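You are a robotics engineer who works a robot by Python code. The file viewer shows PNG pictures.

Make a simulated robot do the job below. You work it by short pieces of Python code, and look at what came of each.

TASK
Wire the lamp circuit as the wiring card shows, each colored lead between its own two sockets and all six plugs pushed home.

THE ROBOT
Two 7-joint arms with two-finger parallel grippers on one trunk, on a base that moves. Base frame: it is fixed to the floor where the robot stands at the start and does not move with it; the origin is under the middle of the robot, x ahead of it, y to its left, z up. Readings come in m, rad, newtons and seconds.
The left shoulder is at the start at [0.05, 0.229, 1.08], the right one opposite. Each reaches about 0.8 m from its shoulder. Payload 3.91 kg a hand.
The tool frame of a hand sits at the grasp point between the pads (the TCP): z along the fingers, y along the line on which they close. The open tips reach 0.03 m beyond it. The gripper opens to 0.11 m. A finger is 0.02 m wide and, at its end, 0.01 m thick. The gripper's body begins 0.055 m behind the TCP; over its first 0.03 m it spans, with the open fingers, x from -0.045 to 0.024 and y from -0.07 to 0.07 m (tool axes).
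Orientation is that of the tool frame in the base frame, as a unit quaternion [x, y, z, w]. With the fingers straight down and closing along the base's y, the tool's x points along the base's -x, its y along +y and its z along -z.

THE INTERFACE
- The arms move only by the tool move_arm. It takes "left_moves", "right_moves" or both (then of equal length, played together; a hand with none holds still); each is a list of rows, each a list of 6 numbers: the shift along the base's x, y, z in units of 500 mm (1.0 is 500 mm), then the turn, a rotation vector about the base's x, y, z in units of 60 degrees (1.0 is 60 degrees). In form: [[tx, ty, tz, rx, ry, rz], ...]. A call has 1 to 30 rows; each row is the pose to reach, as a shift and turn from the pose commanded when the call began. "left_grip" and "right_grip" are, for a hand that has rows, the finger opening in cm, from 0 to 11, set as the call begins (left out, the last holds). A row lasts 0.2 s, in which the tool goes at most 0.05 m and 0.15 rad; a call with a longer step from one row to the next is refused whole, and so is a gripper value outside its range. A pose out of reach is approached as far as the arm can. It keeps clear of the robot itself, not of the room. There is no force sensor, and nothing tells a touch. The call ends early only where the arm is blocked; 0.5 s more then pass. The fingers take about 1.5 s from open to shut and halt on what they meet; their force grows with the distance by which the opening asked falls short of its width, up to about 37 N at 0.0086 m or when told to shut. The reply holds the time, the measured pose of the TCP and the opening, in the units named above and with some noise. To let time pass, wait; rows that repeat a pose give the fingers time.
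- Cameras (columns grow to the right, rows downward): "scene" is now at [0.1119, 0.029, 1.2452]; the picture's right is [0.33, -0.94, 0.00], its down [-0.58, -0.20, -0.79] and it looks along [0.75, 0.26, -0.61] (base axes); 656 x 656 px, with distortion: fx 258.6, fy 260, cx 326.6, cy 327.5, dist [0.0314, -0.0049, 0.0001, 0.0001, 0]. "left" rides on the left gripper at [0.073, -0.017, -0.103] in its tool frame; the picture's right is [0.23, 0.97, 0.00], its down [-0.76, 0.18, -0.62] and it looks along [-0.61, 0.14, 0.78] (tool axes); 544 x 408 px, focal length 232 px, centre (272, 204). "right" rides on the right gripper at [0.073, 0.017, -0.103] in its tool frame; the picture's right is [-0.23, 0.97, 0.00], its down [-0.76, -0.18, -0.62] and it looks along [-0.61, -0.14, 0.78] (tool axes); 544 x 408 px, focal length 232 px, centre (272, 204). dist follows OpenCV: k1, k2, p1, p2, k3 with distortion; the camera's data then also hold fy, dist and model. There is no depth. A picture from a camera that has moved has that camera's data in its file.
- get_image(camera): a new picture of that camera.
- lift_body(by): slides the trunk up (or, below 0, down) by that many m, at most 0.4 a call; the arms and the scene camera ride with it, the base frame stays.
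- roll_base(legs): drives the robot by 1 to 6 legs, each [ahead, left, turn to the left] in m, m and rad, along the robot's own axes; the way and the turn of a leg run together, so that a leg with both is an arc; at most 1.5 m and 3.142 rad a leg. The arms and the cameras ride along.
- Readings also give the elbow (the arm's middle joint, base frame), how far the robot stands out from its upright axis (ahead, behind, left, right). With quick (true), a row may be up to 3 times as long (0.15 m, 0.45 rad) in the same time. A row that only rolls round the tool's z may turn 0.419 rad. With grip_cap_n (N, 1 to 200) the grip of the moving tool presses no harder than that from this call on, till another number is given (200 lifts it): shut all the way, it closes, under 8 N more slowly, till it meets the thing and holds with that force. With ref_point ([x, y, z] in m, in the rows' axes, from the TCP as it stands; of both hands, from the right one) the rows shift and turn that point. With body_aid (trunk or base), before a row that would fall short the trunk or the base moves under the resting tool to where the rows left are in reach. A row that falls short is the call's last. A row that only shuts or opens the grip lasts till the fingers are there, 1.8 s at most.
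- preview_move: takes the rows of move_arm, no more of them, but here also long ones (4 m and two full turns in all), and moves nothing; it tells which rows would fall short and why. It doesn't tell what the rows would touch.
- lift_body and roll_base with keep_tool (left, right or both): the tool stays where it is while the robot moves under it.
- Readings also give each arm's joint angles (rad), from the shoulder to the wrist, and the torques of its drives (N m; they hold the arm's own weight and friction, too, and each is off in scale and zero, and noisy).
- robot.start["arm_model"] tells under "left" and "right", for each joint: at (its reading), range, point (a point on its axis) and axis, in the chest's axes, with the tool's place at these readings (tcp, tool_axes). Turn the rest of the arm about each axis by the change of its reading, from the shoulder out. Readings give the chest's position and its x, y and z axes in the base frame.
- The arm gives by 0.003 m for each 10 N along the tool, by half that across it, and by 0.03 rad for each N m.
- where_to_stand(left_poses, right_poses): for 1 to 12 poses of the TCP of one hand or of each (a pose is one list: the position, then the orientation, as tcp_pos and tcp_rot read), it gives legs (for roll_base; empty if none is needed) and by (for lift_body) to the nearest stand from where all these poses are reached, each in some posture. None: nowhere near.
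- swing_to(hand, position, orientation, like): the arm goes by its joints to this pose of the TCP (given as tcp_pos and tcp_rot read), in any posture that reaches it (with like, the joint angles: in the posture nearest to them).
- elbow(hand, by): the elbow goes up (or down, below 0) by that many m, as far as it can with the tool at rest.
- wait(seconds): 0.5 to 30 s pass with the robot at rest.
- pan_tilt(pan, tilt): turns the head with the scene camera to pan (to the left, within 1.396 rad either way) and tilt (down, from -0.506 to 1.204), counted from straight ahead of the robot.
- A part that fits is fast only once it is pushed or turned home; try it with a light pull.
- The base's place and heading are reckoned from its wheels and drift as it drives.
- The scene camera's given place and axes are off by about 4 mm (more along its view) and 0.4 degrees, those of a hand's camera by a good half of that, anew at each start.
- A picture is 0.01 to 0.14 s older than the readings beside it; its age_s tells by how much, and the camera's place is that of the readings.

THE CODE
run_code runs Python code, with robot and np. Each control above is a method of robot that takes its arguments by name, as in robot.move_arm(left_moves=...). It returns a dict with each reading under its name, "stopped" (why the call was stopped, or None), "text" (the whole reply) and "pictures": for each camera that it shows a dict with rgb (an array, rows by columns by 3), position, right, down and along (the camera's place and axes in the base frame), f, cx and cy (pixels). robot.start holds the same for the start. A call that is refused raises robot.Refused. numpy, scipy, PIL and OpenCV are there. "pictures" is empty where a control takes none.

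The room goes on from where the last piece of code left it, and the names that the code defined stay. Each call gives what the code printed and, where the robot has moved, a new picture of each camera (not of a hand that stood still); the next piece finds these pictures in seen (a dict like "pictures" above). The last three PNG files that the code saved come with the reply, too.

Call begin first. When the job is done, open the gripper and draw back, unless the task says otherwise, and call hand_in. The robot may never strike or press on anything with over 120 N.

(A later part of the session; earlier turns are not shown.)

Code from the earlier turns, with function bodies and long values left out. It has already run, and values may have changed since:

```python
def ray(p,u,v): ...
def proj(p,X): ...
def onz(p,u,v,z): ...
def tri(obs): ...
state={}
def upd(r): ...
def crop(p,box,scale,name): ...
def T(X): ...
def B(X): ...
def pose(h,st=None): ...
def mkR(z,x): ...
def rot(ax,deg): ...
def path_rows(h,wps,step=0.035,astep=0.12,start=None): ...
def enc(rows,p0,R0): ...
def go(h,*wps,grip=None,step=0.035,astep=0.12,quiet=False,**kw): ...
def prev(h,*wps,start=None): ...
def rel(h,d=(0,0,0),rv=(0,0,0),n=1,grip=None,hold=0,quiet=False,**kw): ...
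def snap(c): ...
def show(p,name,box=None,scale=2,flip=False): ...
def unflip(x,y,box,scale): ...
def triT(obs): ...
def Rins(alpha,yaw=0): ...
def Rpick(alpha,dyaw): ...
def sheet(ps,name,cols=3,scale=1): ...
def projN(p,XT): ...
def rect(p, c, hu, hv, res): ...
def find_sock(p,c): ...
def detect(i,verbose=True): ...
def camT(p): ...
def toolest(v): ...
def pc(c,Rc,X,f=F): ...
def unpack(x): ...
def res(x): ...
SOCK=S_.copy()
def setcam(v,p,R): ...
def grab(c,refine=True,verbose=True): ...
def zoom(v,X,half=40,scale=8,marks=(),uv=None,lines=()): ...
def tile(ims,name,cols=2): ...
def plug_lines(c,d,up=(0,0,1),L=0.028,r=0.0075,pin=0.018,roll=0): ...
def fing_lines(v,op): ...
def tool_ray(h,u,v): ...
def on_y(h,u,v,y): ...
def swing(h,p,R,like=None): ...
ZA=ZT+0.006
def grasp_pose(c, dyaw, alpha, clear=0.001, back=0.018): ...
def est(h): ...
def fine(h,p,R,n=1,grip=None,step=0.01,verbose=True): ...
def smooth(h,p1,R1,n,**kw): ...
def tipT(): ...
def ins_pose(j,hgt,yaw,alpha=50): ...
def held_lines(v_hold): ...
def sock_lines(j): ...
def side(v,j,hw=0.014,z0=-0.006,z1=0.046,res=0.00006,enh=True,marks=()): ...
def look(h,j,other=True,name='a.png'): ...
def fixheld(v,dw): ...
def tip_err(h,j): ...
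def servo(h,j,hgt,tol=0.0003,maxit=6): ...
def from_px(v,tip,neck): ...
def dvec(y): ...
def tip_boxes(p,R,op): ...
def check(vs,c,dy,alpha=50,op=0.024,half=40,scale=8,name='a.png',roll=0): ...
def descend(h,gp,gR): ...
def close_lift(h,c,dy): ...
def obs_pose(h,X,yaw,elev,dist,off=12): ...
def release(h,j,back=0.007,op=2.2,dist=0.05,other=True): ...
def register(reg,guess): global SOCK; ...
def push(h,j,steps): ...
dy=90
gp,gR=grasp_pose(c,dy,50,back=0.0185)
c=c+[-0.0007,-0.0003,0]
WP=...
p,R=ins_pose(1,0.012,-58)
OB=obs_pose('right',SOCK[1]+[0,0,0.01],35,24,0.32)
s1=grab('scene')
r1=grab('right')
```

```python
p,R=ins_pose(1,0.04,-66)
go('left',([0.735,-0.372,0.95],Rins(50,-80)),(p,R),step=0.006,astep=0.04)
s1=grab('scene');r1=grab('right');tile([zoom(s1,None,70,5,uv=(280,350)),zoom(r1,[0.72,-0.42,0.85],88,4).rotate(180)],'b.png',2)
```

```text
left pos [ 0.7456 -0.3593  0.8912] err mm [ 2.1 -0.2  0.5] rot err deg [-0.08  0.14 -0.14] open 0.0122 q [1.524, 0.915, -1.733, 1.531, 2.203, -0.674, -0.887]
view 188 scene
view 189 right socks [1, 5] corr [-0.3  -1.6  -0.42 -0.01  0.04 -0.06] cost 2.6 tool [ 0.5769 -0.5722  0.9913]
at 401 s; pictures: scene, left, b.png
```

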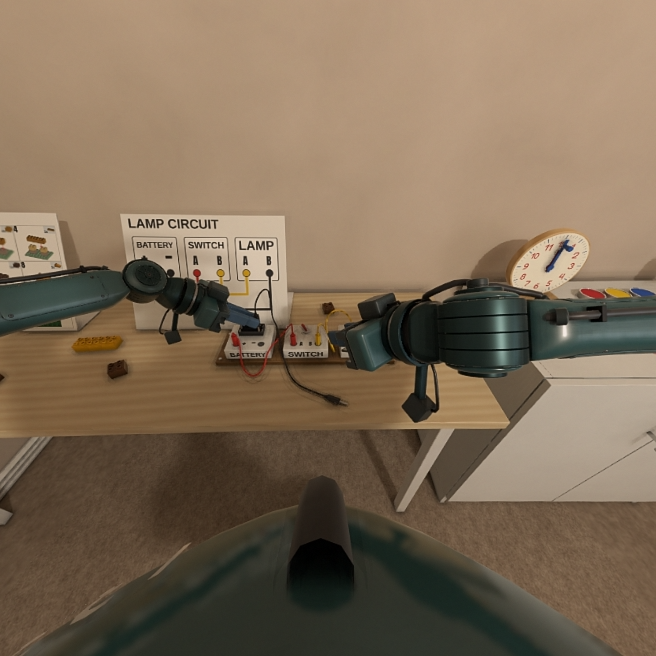

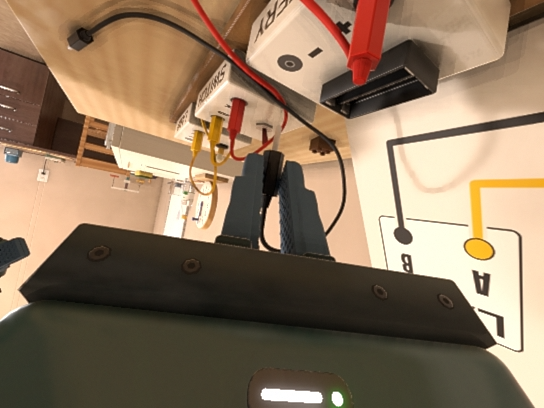

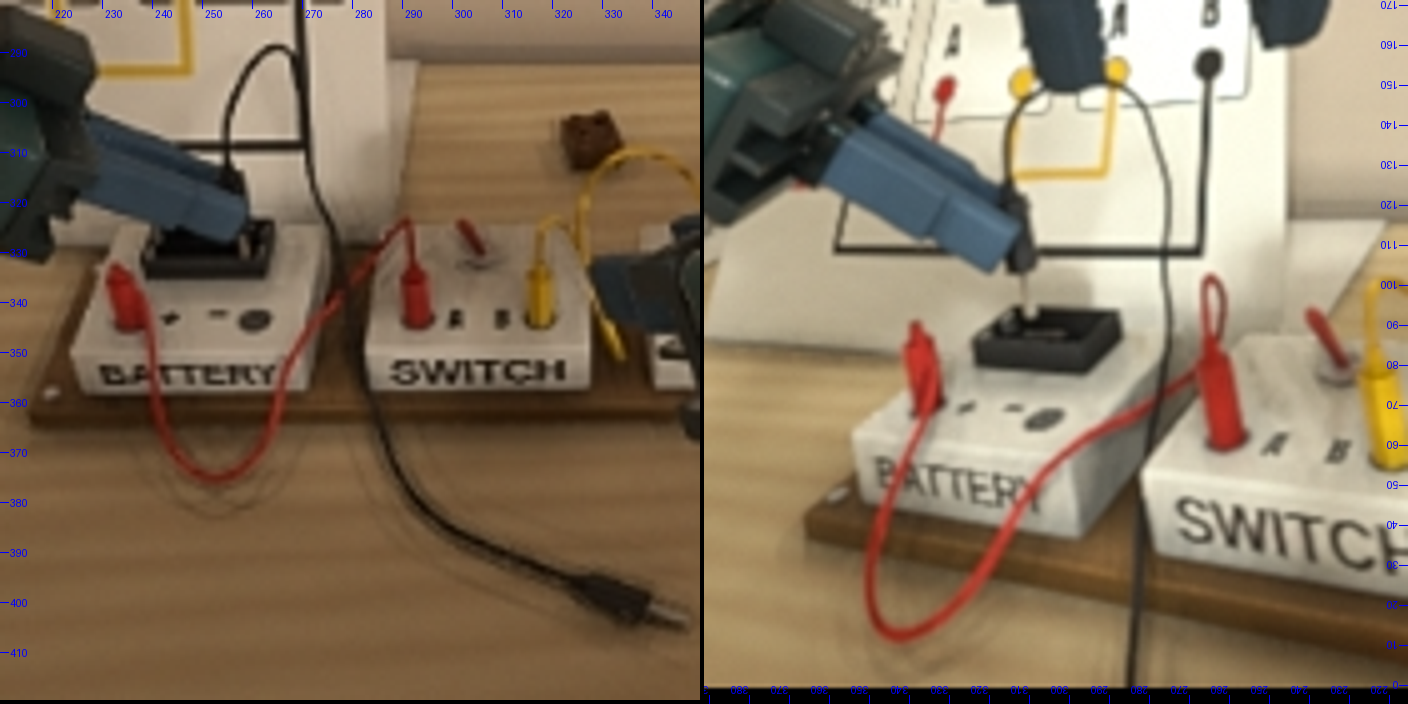

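```python
p,R=ins_pose(1,0.012,-56)
go('left',(p+[0,0,0.015],R),(p,R),step=0.006,astep=0.03)
OB=obs_pose('right',SOCK[1]+[0,0,0.01],35,26,0.29);print(OB[0])
go('right',OB,step=0.02)
vs,e,_=look('left',1)
```

```text
left pos [ 0.7386 -0.3622  0.8627] err mm [-1.4 -1.1 -0. ] rot err deg [ 0.03 -0.35 -0.11] open 0.0122 q [1.555, 0.932, -1.89, 1.649, 1.986, -0.414, -0.574]
[ 0.6506 -0.4717  0.9347]
right pos [ 0.6516 -0.4718  0.9318] err mm [ 1.  -0.1 -2.9] rot err deg [ 0.12 -0.42 -0.63] open 0.0223 q [1.494, 0.375, -1.627, 1.988, 0.625, -1.096, 1.236]
view 190 left socks [1] corr [-0.14 -0.24  0.18 -0.01  0.   -0.  ] cost 0.2 tool [ 0.7392 -0.3626  0.8633]
view 191 right socks [1] corr [-0.36  0.98  0.07  0.02  0.01  0.03] cost 1.2 tool [ 0.6505 -0.4705  0.9321]
model tip - socket mm [-0.5  -1.45 12.67] dir [ 0.0062  0.0014 -1.    ] open 0.0122 tq [14.9, 0.6, 7.55, 0.16, 0.15, 0.55, 0.08]
at 405 s; pictures: scene, right, left, a.png
```

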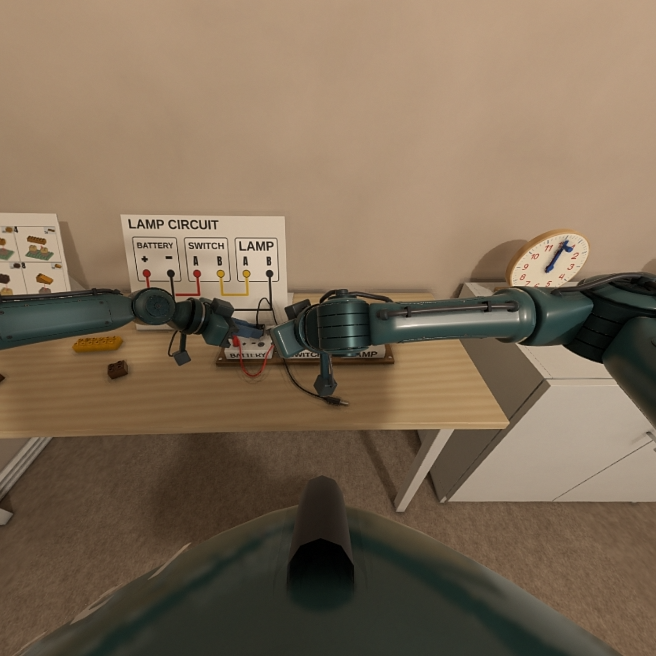

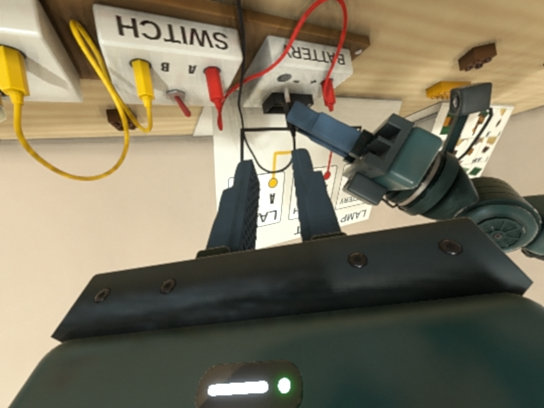

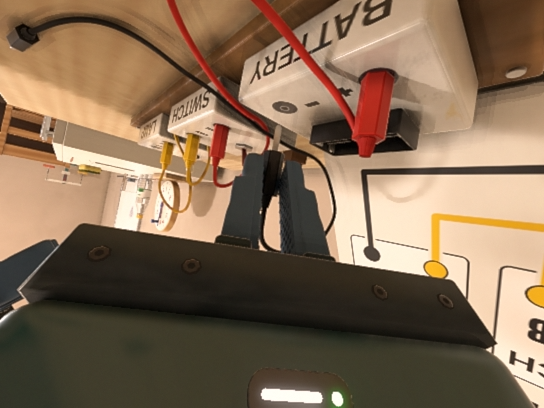

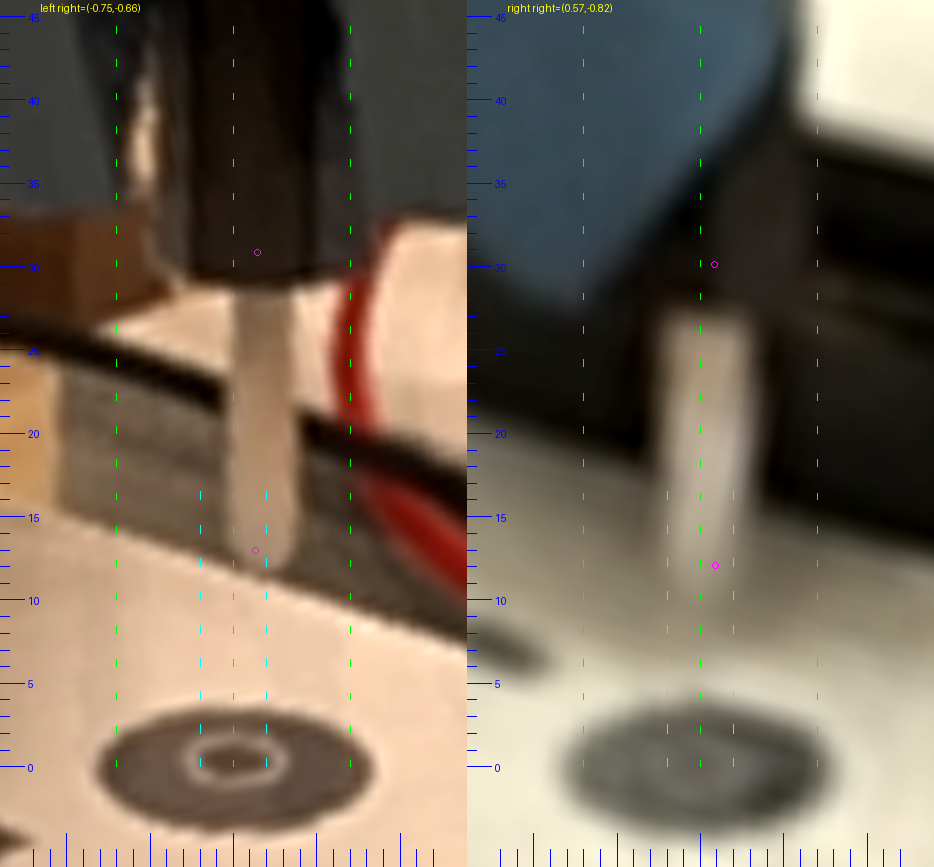

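```python
fixheld(vs[0],[-0.57,0.03,-1.3])
rel('left',[0.0008,0.0013,-0.0087],n=4,hold=2,quiet=True)
vs,e,_=look('left',1)
```

```text
view 192 left no sockets tool [ 0.7418 -0.3604  0.8543]
view 193 right no sockets tool [ 0.6508 -0.4714  0.932 ]
model tip - socket mm [1.57 0.71 2.31] dir [ 0.0061  0.0003 -1.    ] open 0.0122 tq [15.22, 0.68, 7.48, 0.14, 0.17, 0.56, 0.08]
at 406 s; pictures: scene, left, a.png
```

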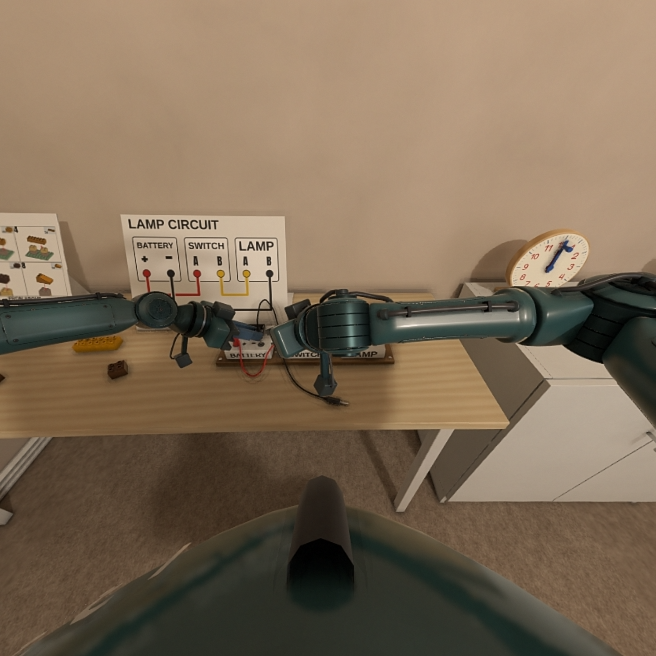

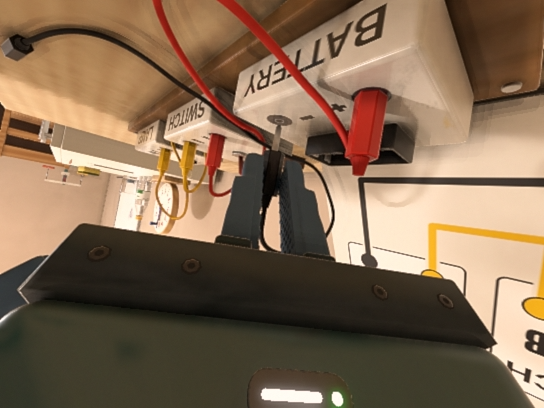

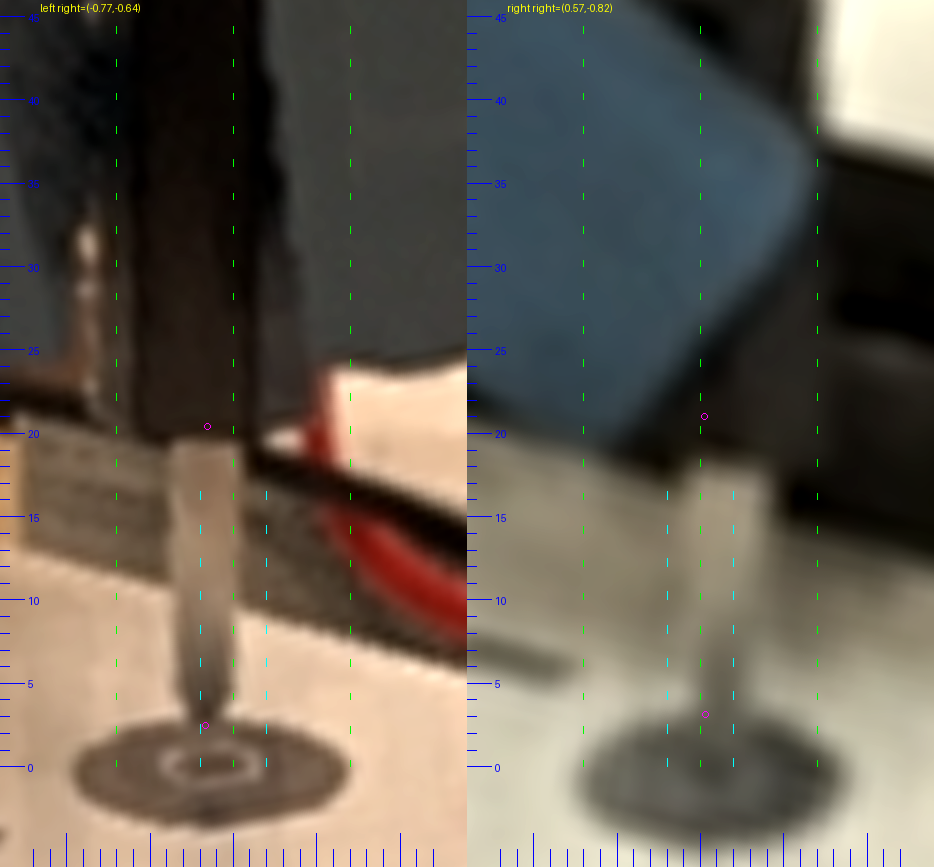

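```python
rel('left',[-0.00055,0.0003,-0.0008],n=1,hold=2,quiet=True)
vs,e,_=look('left',1)
```

```text
view 194 left no sockets tool [ 0.7402 -0.3612  0.8549]
view 195 right no sockets tool [ 0.6508 -0.4714  0.9321]
model tip - socket mm [-0.04 -0.04  2.96] dir [ 0.0066  0.0012 -1.    ] open 0.0122 tq [15.37, 1.2, 7.32, 0.22, 0.15, 0.48, 0.02]
at 407 s; pictures: scene, a.png
```

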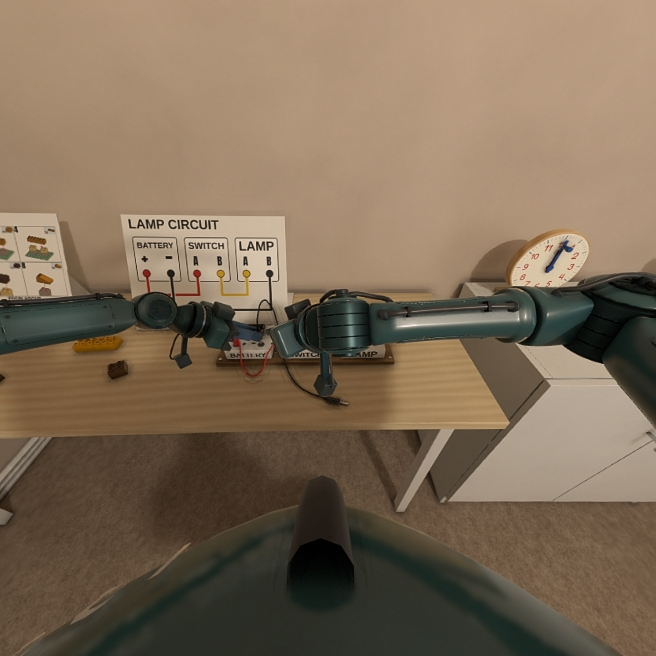

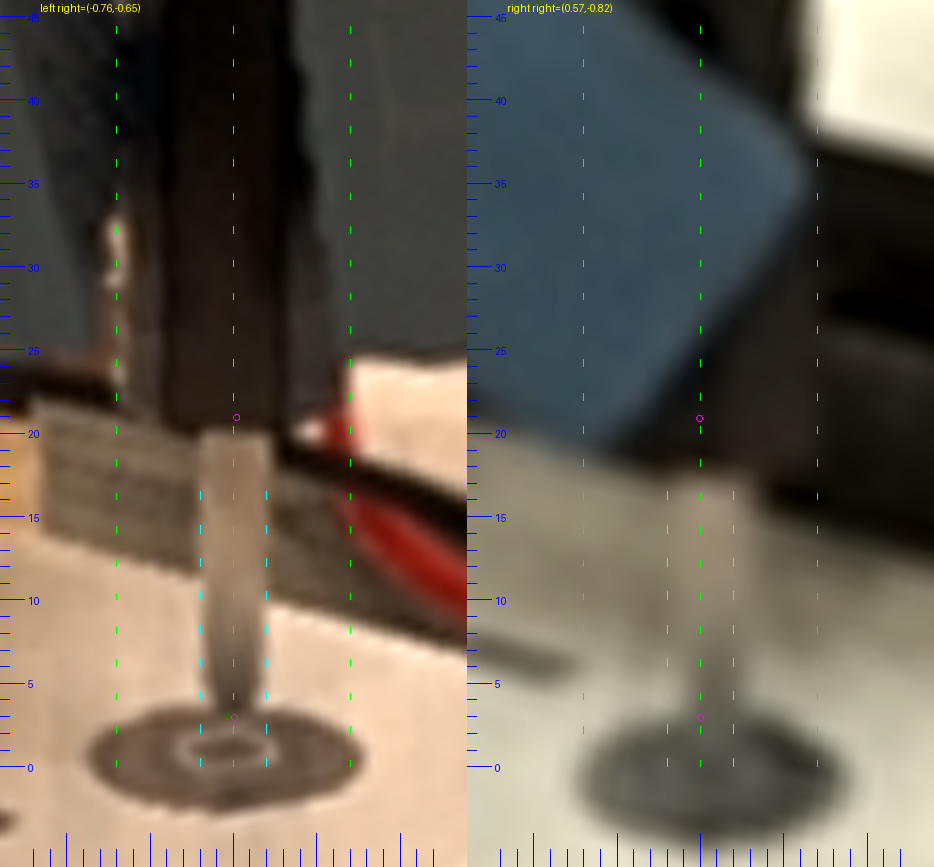

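```python
rel('left',[0.00005,0.0003,-0.0048],n=4,hold=2,quiet=True)
vs,e,_=look('left',1)
```

```text
view 196 left no sockets tool [ 0.7402 -0.3596  0.8482]
view 197 right no sockets tool [ 0.6508 -0.4714  0.9321]
model tip - socket mm [-0.03  1.53 -3.66] dir [ 0.0073 -0.0014 -1.    ] open 0.0122 tq [14.28, 0.74, 6.95, 0.16, 0.13, 0.35, 0.04]
at 408 s; pictures: scene, left, a.png
```

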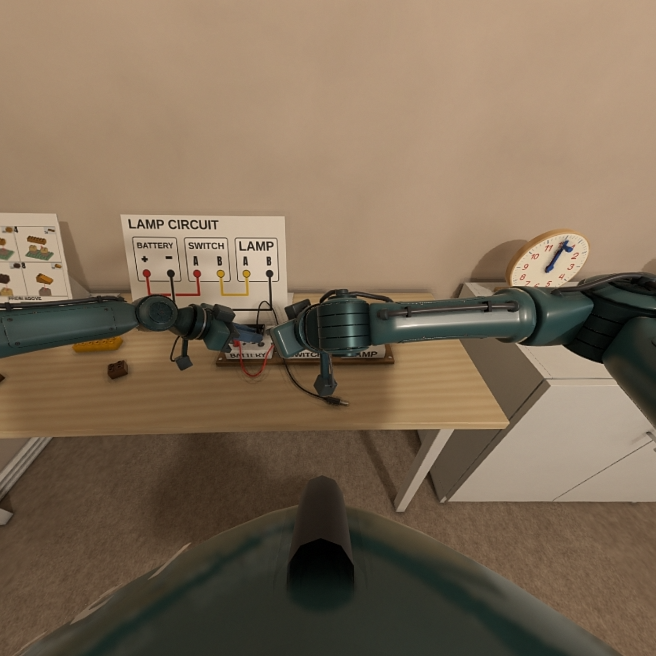

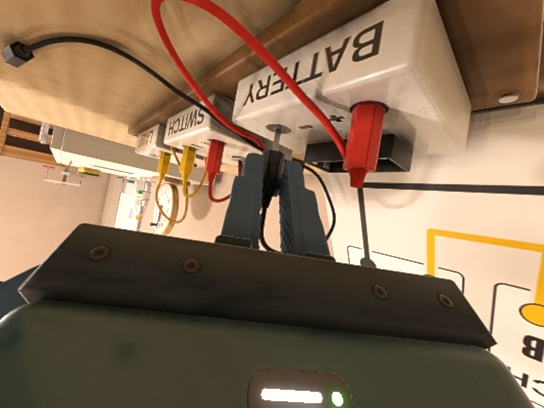

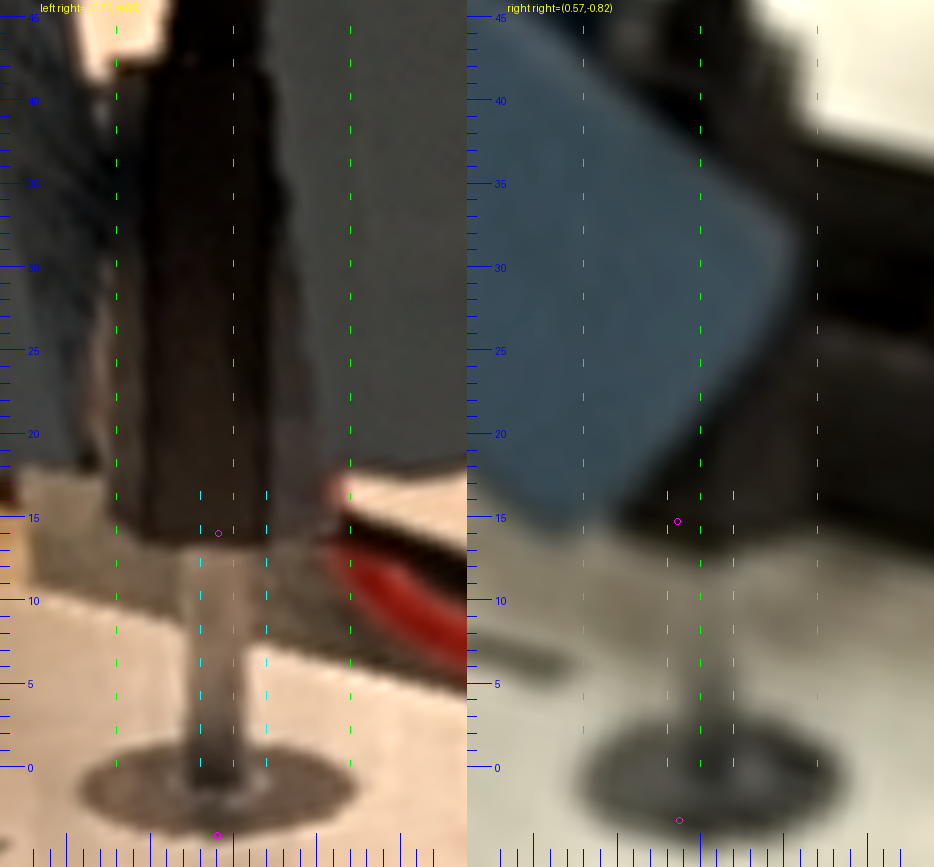

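```python
vs=push('left',1,(0.004,0.005,0.005))
tile([zoom(vs[1],[0.74,-0.35,0.83],60,6).rotate(180)],'b.png',1)
```

```text
view 198 left no sockets tool [ 0.7405 -0.3599  0.8463]
view 199 right no sockets tool [ 0.6508 -0.4716  0.9321]
model tip - socket mm [ 0.36  1.11 -5.62] dir [ 0.0072 -0.0027 -1.    ] open 0.0122 tq [13.54, 2.02, 6.13, -0.43, 0.03, 0.24, 0.01]
view 200 left no sockets tool [ 0.7403 -0.3612  0.8404]
view 201 right no sockets tool [ 0.6507 -0.4715  0.9321]
model tip - socket mm [  0.23  -0.04 -11.49] dir [ 0.0077 -0.0015 -1.    ] open 0.0122 tq [13.96, 0.83, 5.82, 0.4, -0.06, 0.17, 0.13]
view 202 left no sockets tool [ 0.7407 -0.3602  0.8384]
view 203 right no sockets tool [ 0.6504 -0.4715  0.9323]
model tip - socket mm [  0.69   0.68 -13.33] dir [ 0.0111 -0.0062 -0.9999] open 0.0122 tq [11.31, 1.46, 4.33, -0.55, -0.13, -0.11, 0.02]
at 411 s; pictures: scene, left, a.png, b.png
```

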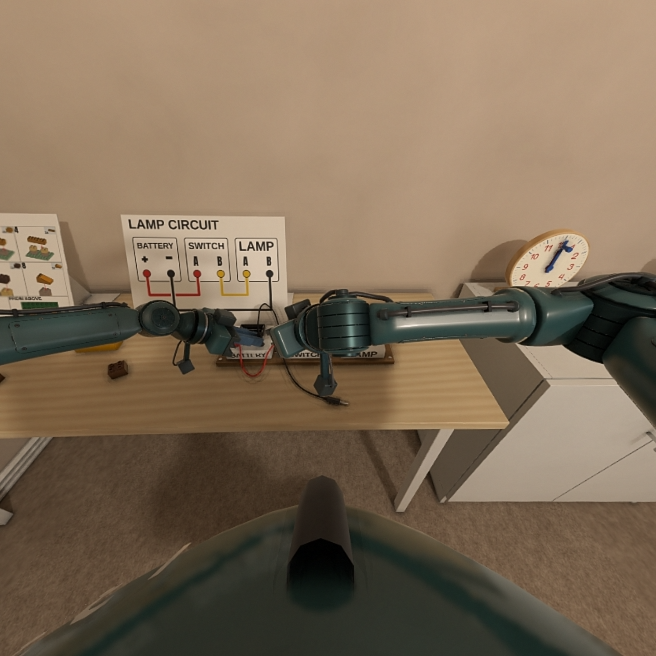

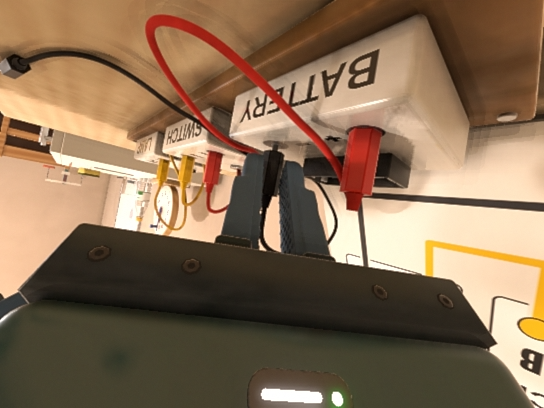

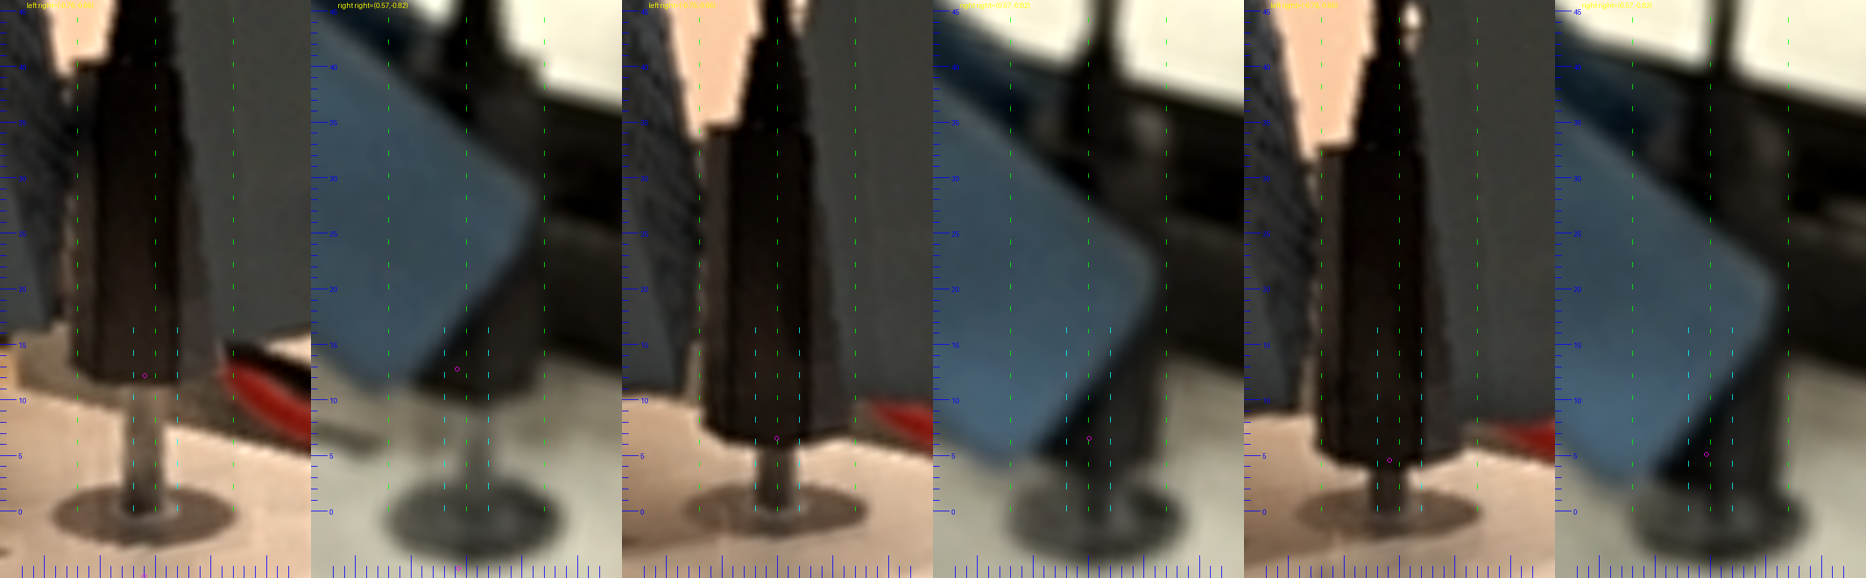

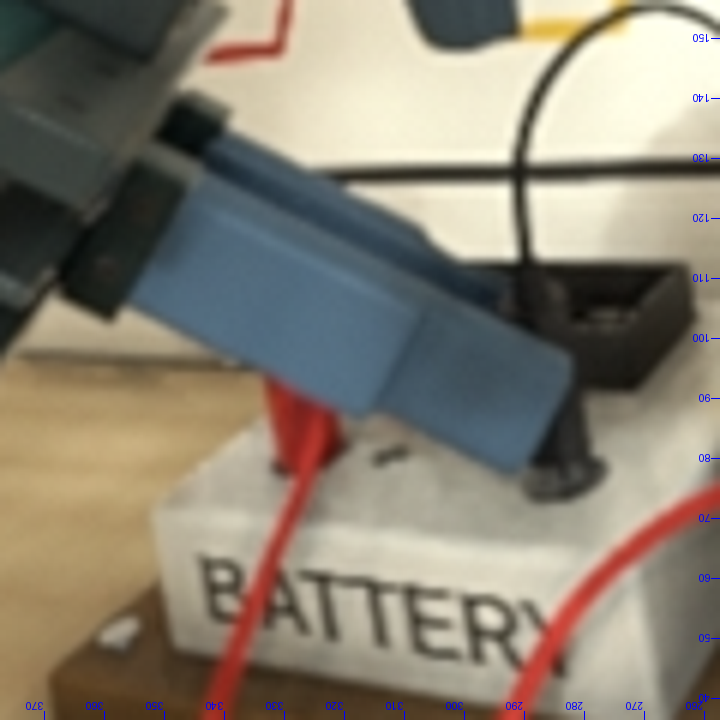

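```python
vs=push('left',1,(0.004,0.003,0.0025))
```

```text
view 204 left no sockets tool [ 0.7405 -0.36    0.8353]
view 205 right no sockets tool [ 0.6504 -0.4715  0.9323]
model tip - socket mm [  0.47   0.94 -16.48] dir [ 0.0104 -0.0046 -0.9999] open 0.0122 tq [10.82, 0.68, 4.11, -0.31, -0.2, -0.11, 0.05]
view 206 left no sockets tool [ 0.7403 -0.36    0.8327]
view 207 right no sockets tool [ 0.6505 -0.4704  0.933 ]
model tip - socket mm [  0.31   0.87 -19.07] dir [ 0.0109 -0.0055 -0.9999] open 0.0122 tq [10.17, 0.84, 3.25, -0.08, -0.17, -0.29, -0.01]
view 208 left no sockets tool [ 0.7408 -0.36    0.8328]
view 209 right no sockets tool [ 0.6502 -0.4705  0.9331]
model tip - socket mm [  0.95   0.6  -18.78] dir [ 0.0153 -0.0116 -0.9998] open 0.0122 tq [7.69, 1.61, 1.56, -1.04, -0.38, -0.5, -0.06]
at 415 s; pictures: scene, left, a.png
```

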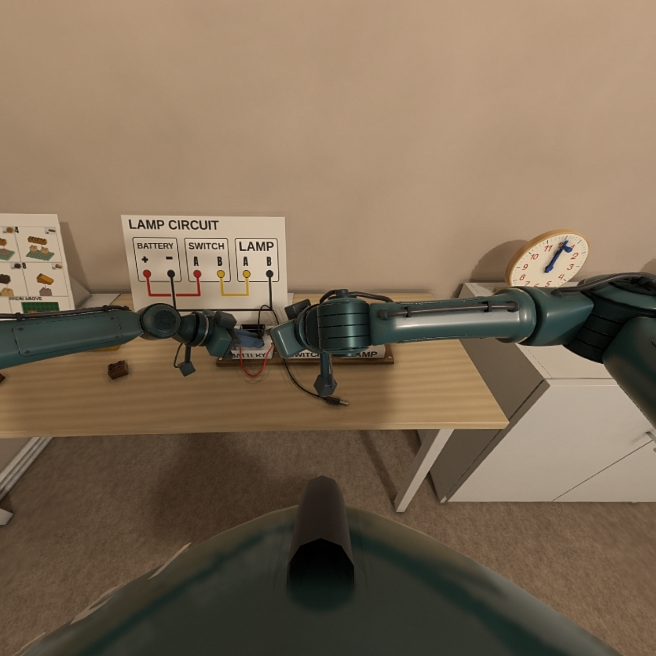

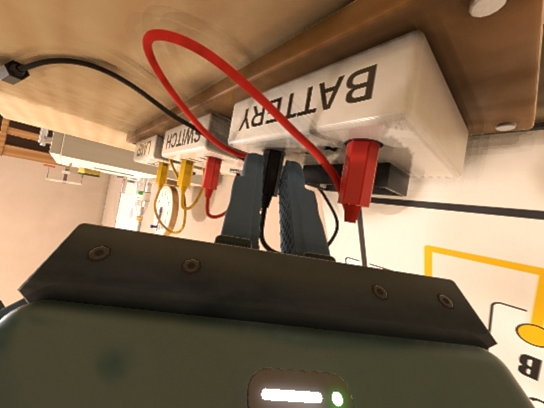

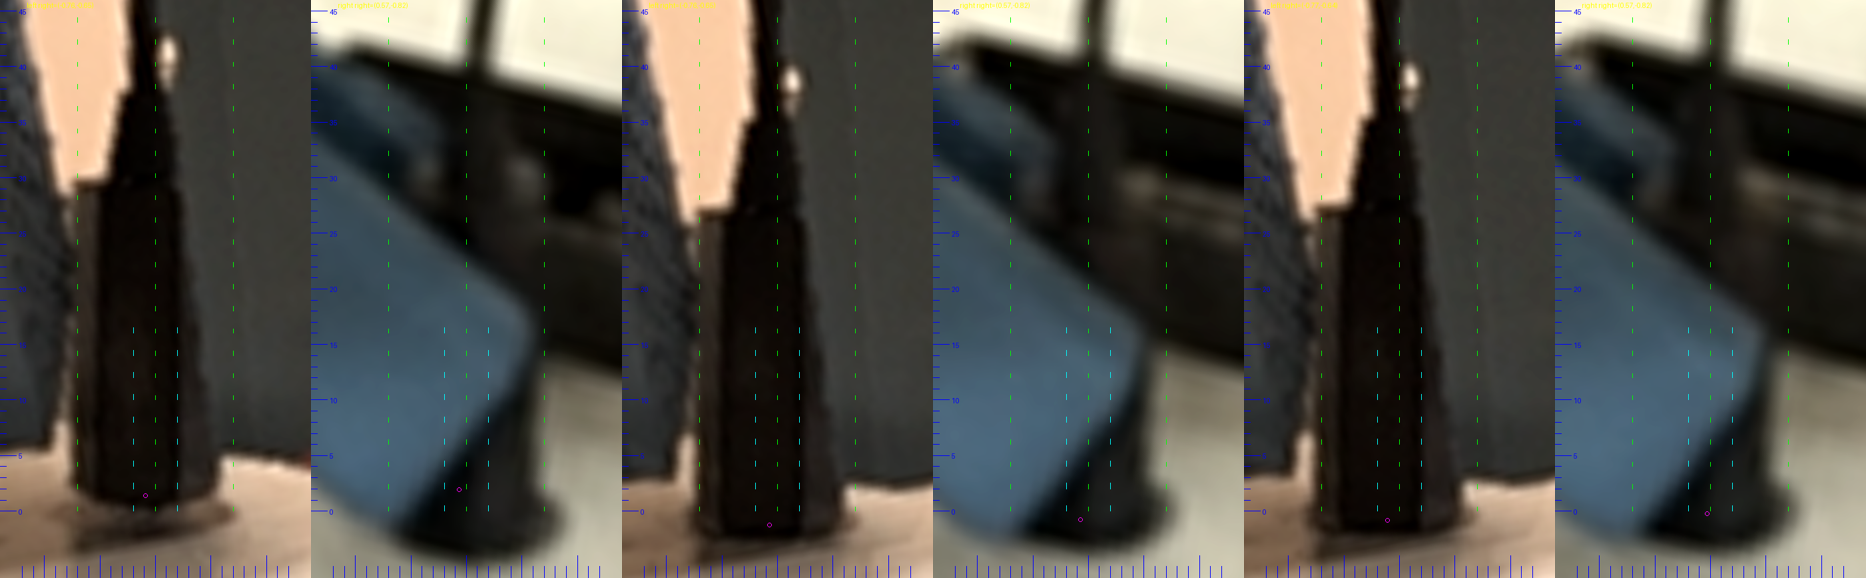

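```python
release('left',1,back=0.007,op=2.1,dist=0.06)
go('left',([0.66,-0.28,0.95],Rins(50,-56)),([0.58,-0.24,1.0],Rins(35,-45)))
s1=grab('scene')
```

```text
left pos [ 0.7402 -0.3594  0.832 ] open 0.0122 tq [13.28, 1.53, 4.68, -0.35, -0.2, 0.02, 0.11]
left pos [ 0.7394 -0.3593  0.8314] open 0.0217 tq [15.17, 0.73, 7.45, 0.28, 0.15, 0.54, 0.06]
left pos [ 0.7151 -0.3224  0.8701] open 0.0217 tq [13.9, 0.66, 7.29, 0.62, 0.19, 0.52, 0.08]
view 210 left no sockets tool [ 0.7154 -0.3227  0.8707]
view 211 right no sockets tool [ 0.6504 -0.4711  0.9324]
left pos [ 0.5777 -0.2379  0.9985] err mm [-2.3  2.1 -1.5] rot err deg [-0.22 -0.18  0.05] open 0.0217 q [1.908, 1.555, -1.679, 2.21, 1.777, -1.14, -0.108]
view 212 scene
at 421 s; pictures: scene, left, a.png
```

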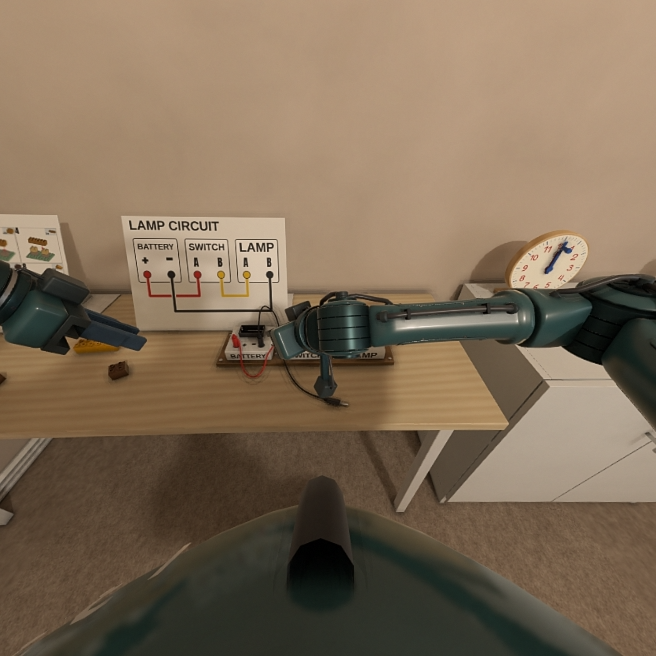

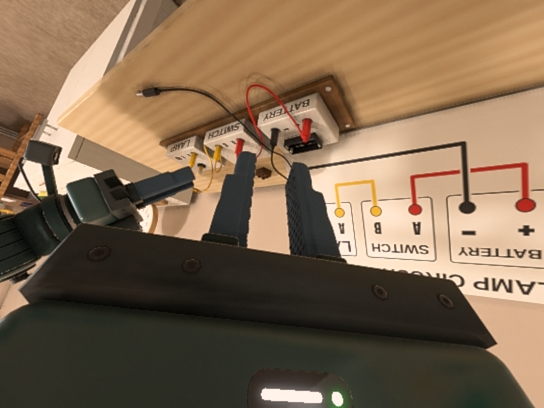

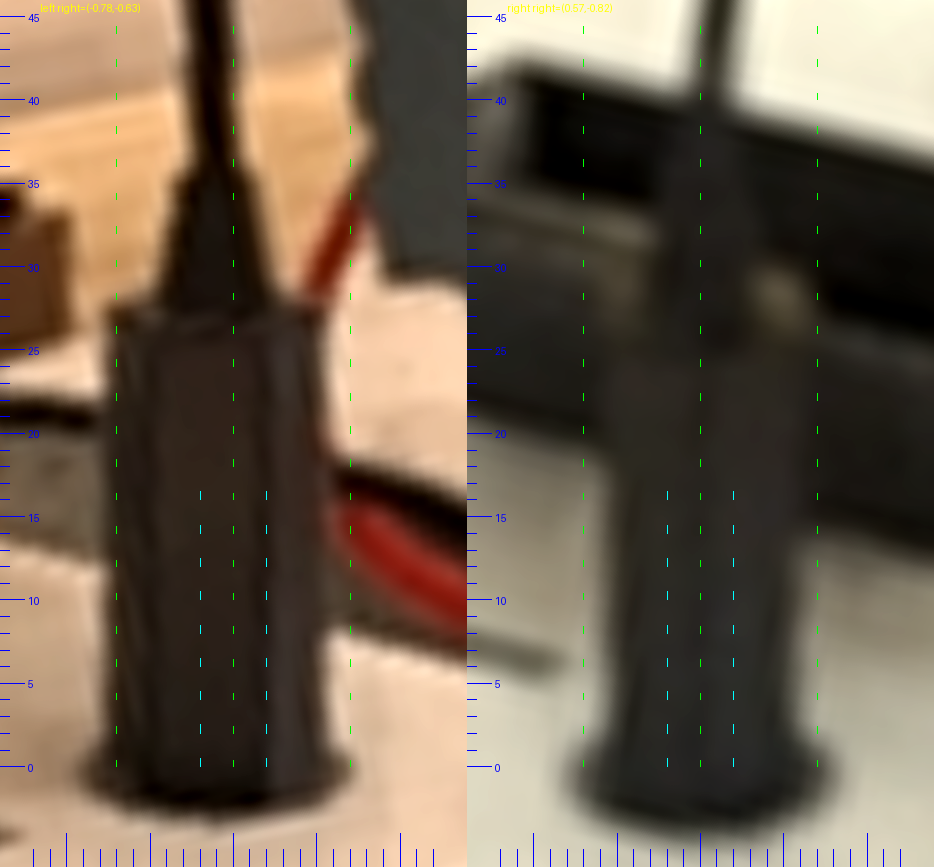

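```python
go('right',([0.62,-0.53,0.97],Rins(30,45)),([0.61,-0.55,0.94],Rins(0,55)),grip=2.6,step=0.025,astep=0.1)
a=grab('right')
c=T(onz(s1,333,401,ZA));print(c)
tile([zoom(a,c,50,8)],'a.png',1)
gp,gR=grasp_pose(c,-125,50)
prev('right',(gp+[0,0,0.07],gR),(gp,gR))
```

```text
right pos [ 0.609  -0.5491  0.9397] err mm [-1.   0.9 -0.3] rot err deg [ 0.03 -0.11  0.26] open 0.0265 q [1.709, 0.307, -1.616, 1.663, 1.7, -1.555, 0.372]
view 213 right socks [5] corr [ 0.2  -0.6   0.3  -0.03 -0.02 -0.01] cost 0.7 tool [ 0.6087 -0.5497  0.9405]
[ 0.6217 -0.5474  0.767 ]
every row is in reach
at 423 s; pictures: scene, right, a.png
```

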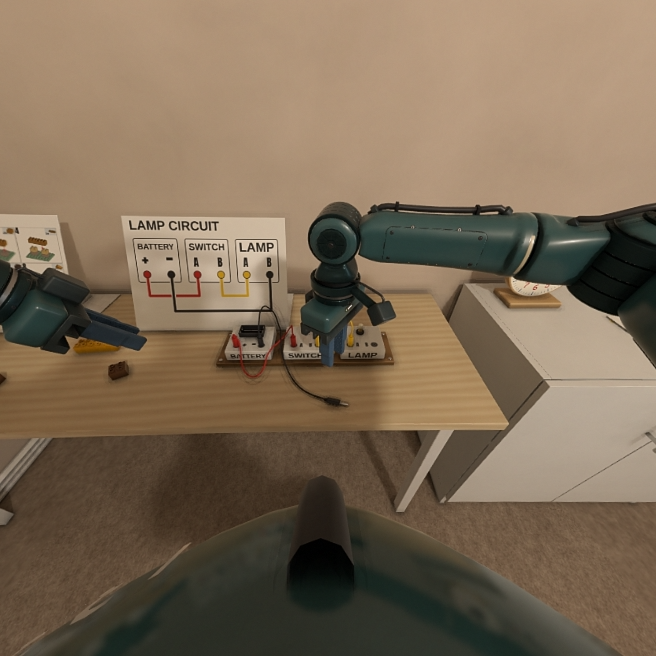

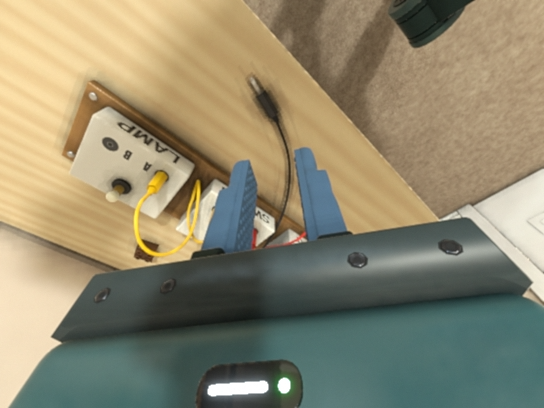

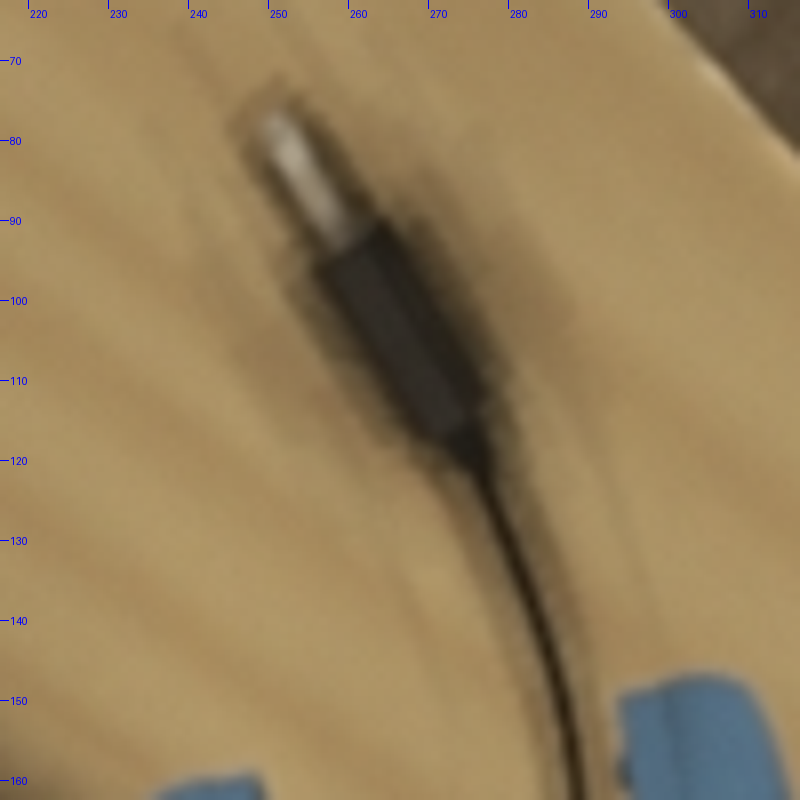

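```python
upd(robot.wait(seconds=0.5));print(pose('right')[0],pose('left')[0],state['right_opening'])
c,dy=from_px(a,(250,76.3),(276.5,122));print(c,dy)
gp,gR=grasp_pose(c,dy,50,back=0.0185)
r=prev('right',(gp+[0,0,0.08],gR),(gp,gR))
if 'every row' in r['text']:
    go('right',(gp+[0,0,0.08],gR),(gp+[0,0,0.025],gR),step=0.02,astep=0.09)
    fine('right',gp+[0,0,0.018],gR)
    b0=grab('right')
    def bright(v):
        w=dict(v);w['rgb']=(255*(v['rgb']/255.)**0.6).astype(np.uint8);return w
    check([bright(a),bright(b0)],c,dy)
```

```text
[ 0.6089 -0.5492  0.9397] [ 0.5777 -0.2379  0.9989] 0.0265
len 0.055835386725837995
[ 0.6152 -0.5553  0.767 ] -107.34253751614187
every row is in reach
right pos [ 0.6232 -0.5403  0.8191] err mm [ 3.1 -0.5  3.5] rot err deg [-0.25  0.21 -0.13] open 0.0265 q [1.543, -0.26, -2.063, 0.918, 1.752, -1.871, -0.15]
right at [ 0.6199 -0.539   0.8074] err mm [-0.2  0.8 -1.2] rot [-0.25  0.14 -0.08] open 0.0265 tq [14.29, 1.36, 4.37, -2.52, 0.0, -0.44, 0.07]
view 214 right socks [5] corr [-0.39 -0.04 -0.4   0.01  0.01 -0.01] cost 0.4 tool [ 0.6195 -0.539   0.807 ]
at 427 s; pictures: scene, right, a.png
```

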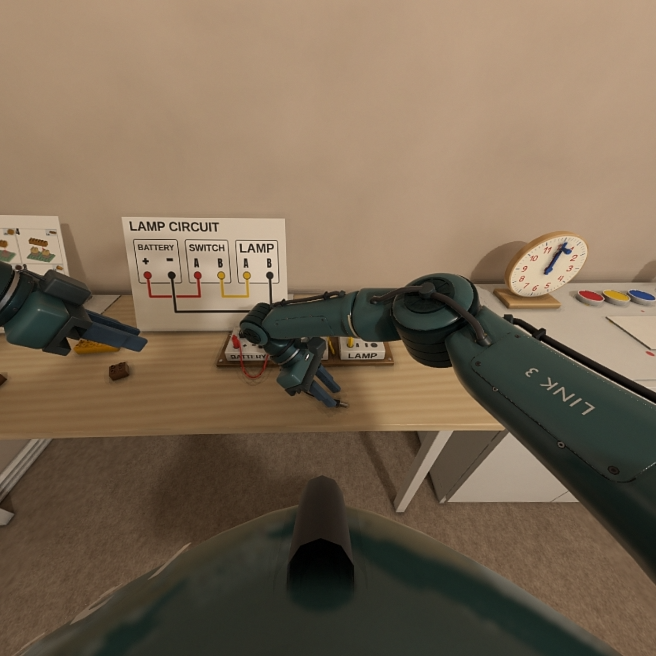

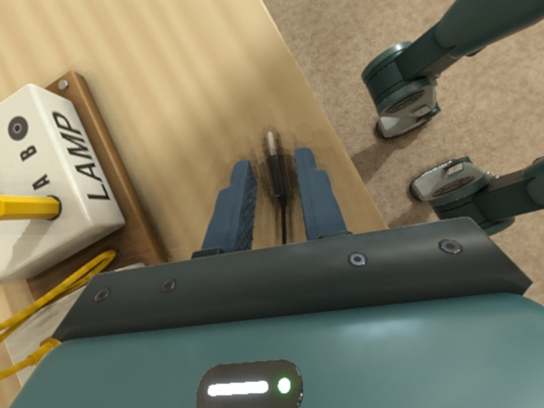

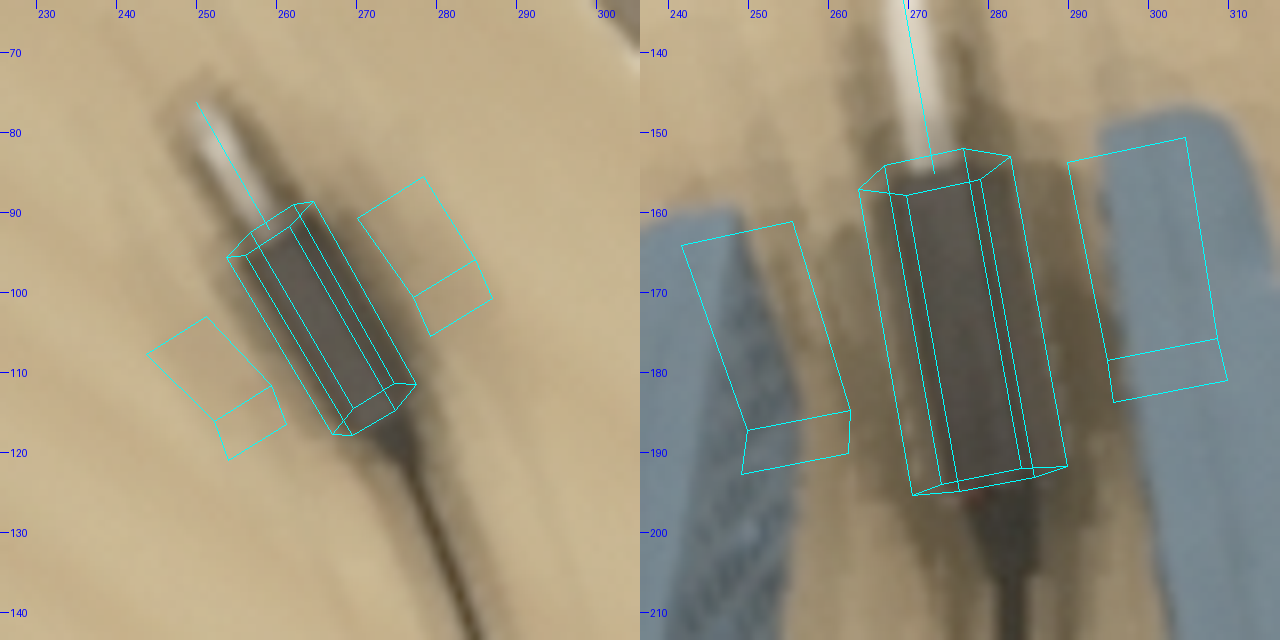

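```python
c=c-dvec(dy)*0.001;dy=dy+0.7
gp,gR=grasp_pose(c,dy,50,back=0.0185)
b=descend('right',gp,gR)
check([bright(b)],c,dy,name='b.png')
e=b['tool'][0]-gp
if np.abs(e).max()<0.0013:
    g1,g2=close_lift('right',c,dy)
```

```text
err [-1.8853 -0.5784  1.9029]
right pos [ 0.6206 -0.5379  0.79  ] open 0.0265 tq [13.7, 1.04, 4.12, -2.35, 0.03, -0.46, 0.06]
view 217 right no sockets tool [ 0.62   -0.5382  0.7903]
err [-0.2147  0.4918 -0.3552] [ 0.248  -0.4689 -0.3037]
right pos [ 0.6206 -0.5379  0.7901] open 0.0127 tq [13.47, 0.24, 4.29, -2.53, 0.07, -0.43, 0.03]
view 218 right no sockets tool [ 0.62   -0.5383  0.7904]
{'c': array([-0.0021,  0.    ,  0.0287]), 'd': array([0.77 , 0.   , 0.638])}
right pos [ 0.6207 -0.5372  0.8089] open 0.0127 tq [14.19, 1.47, 4.54, -2.78, 0.05, -0.57, 0.04]
view 219 right socks [5] corr [-0.11 -0.04 -0.09  0.    0.   -0.01] cost 0.0 tool [ 0.62   -0.5383  0.8092]
at 433 s; pictures: scene, right, b.png, a.png
```

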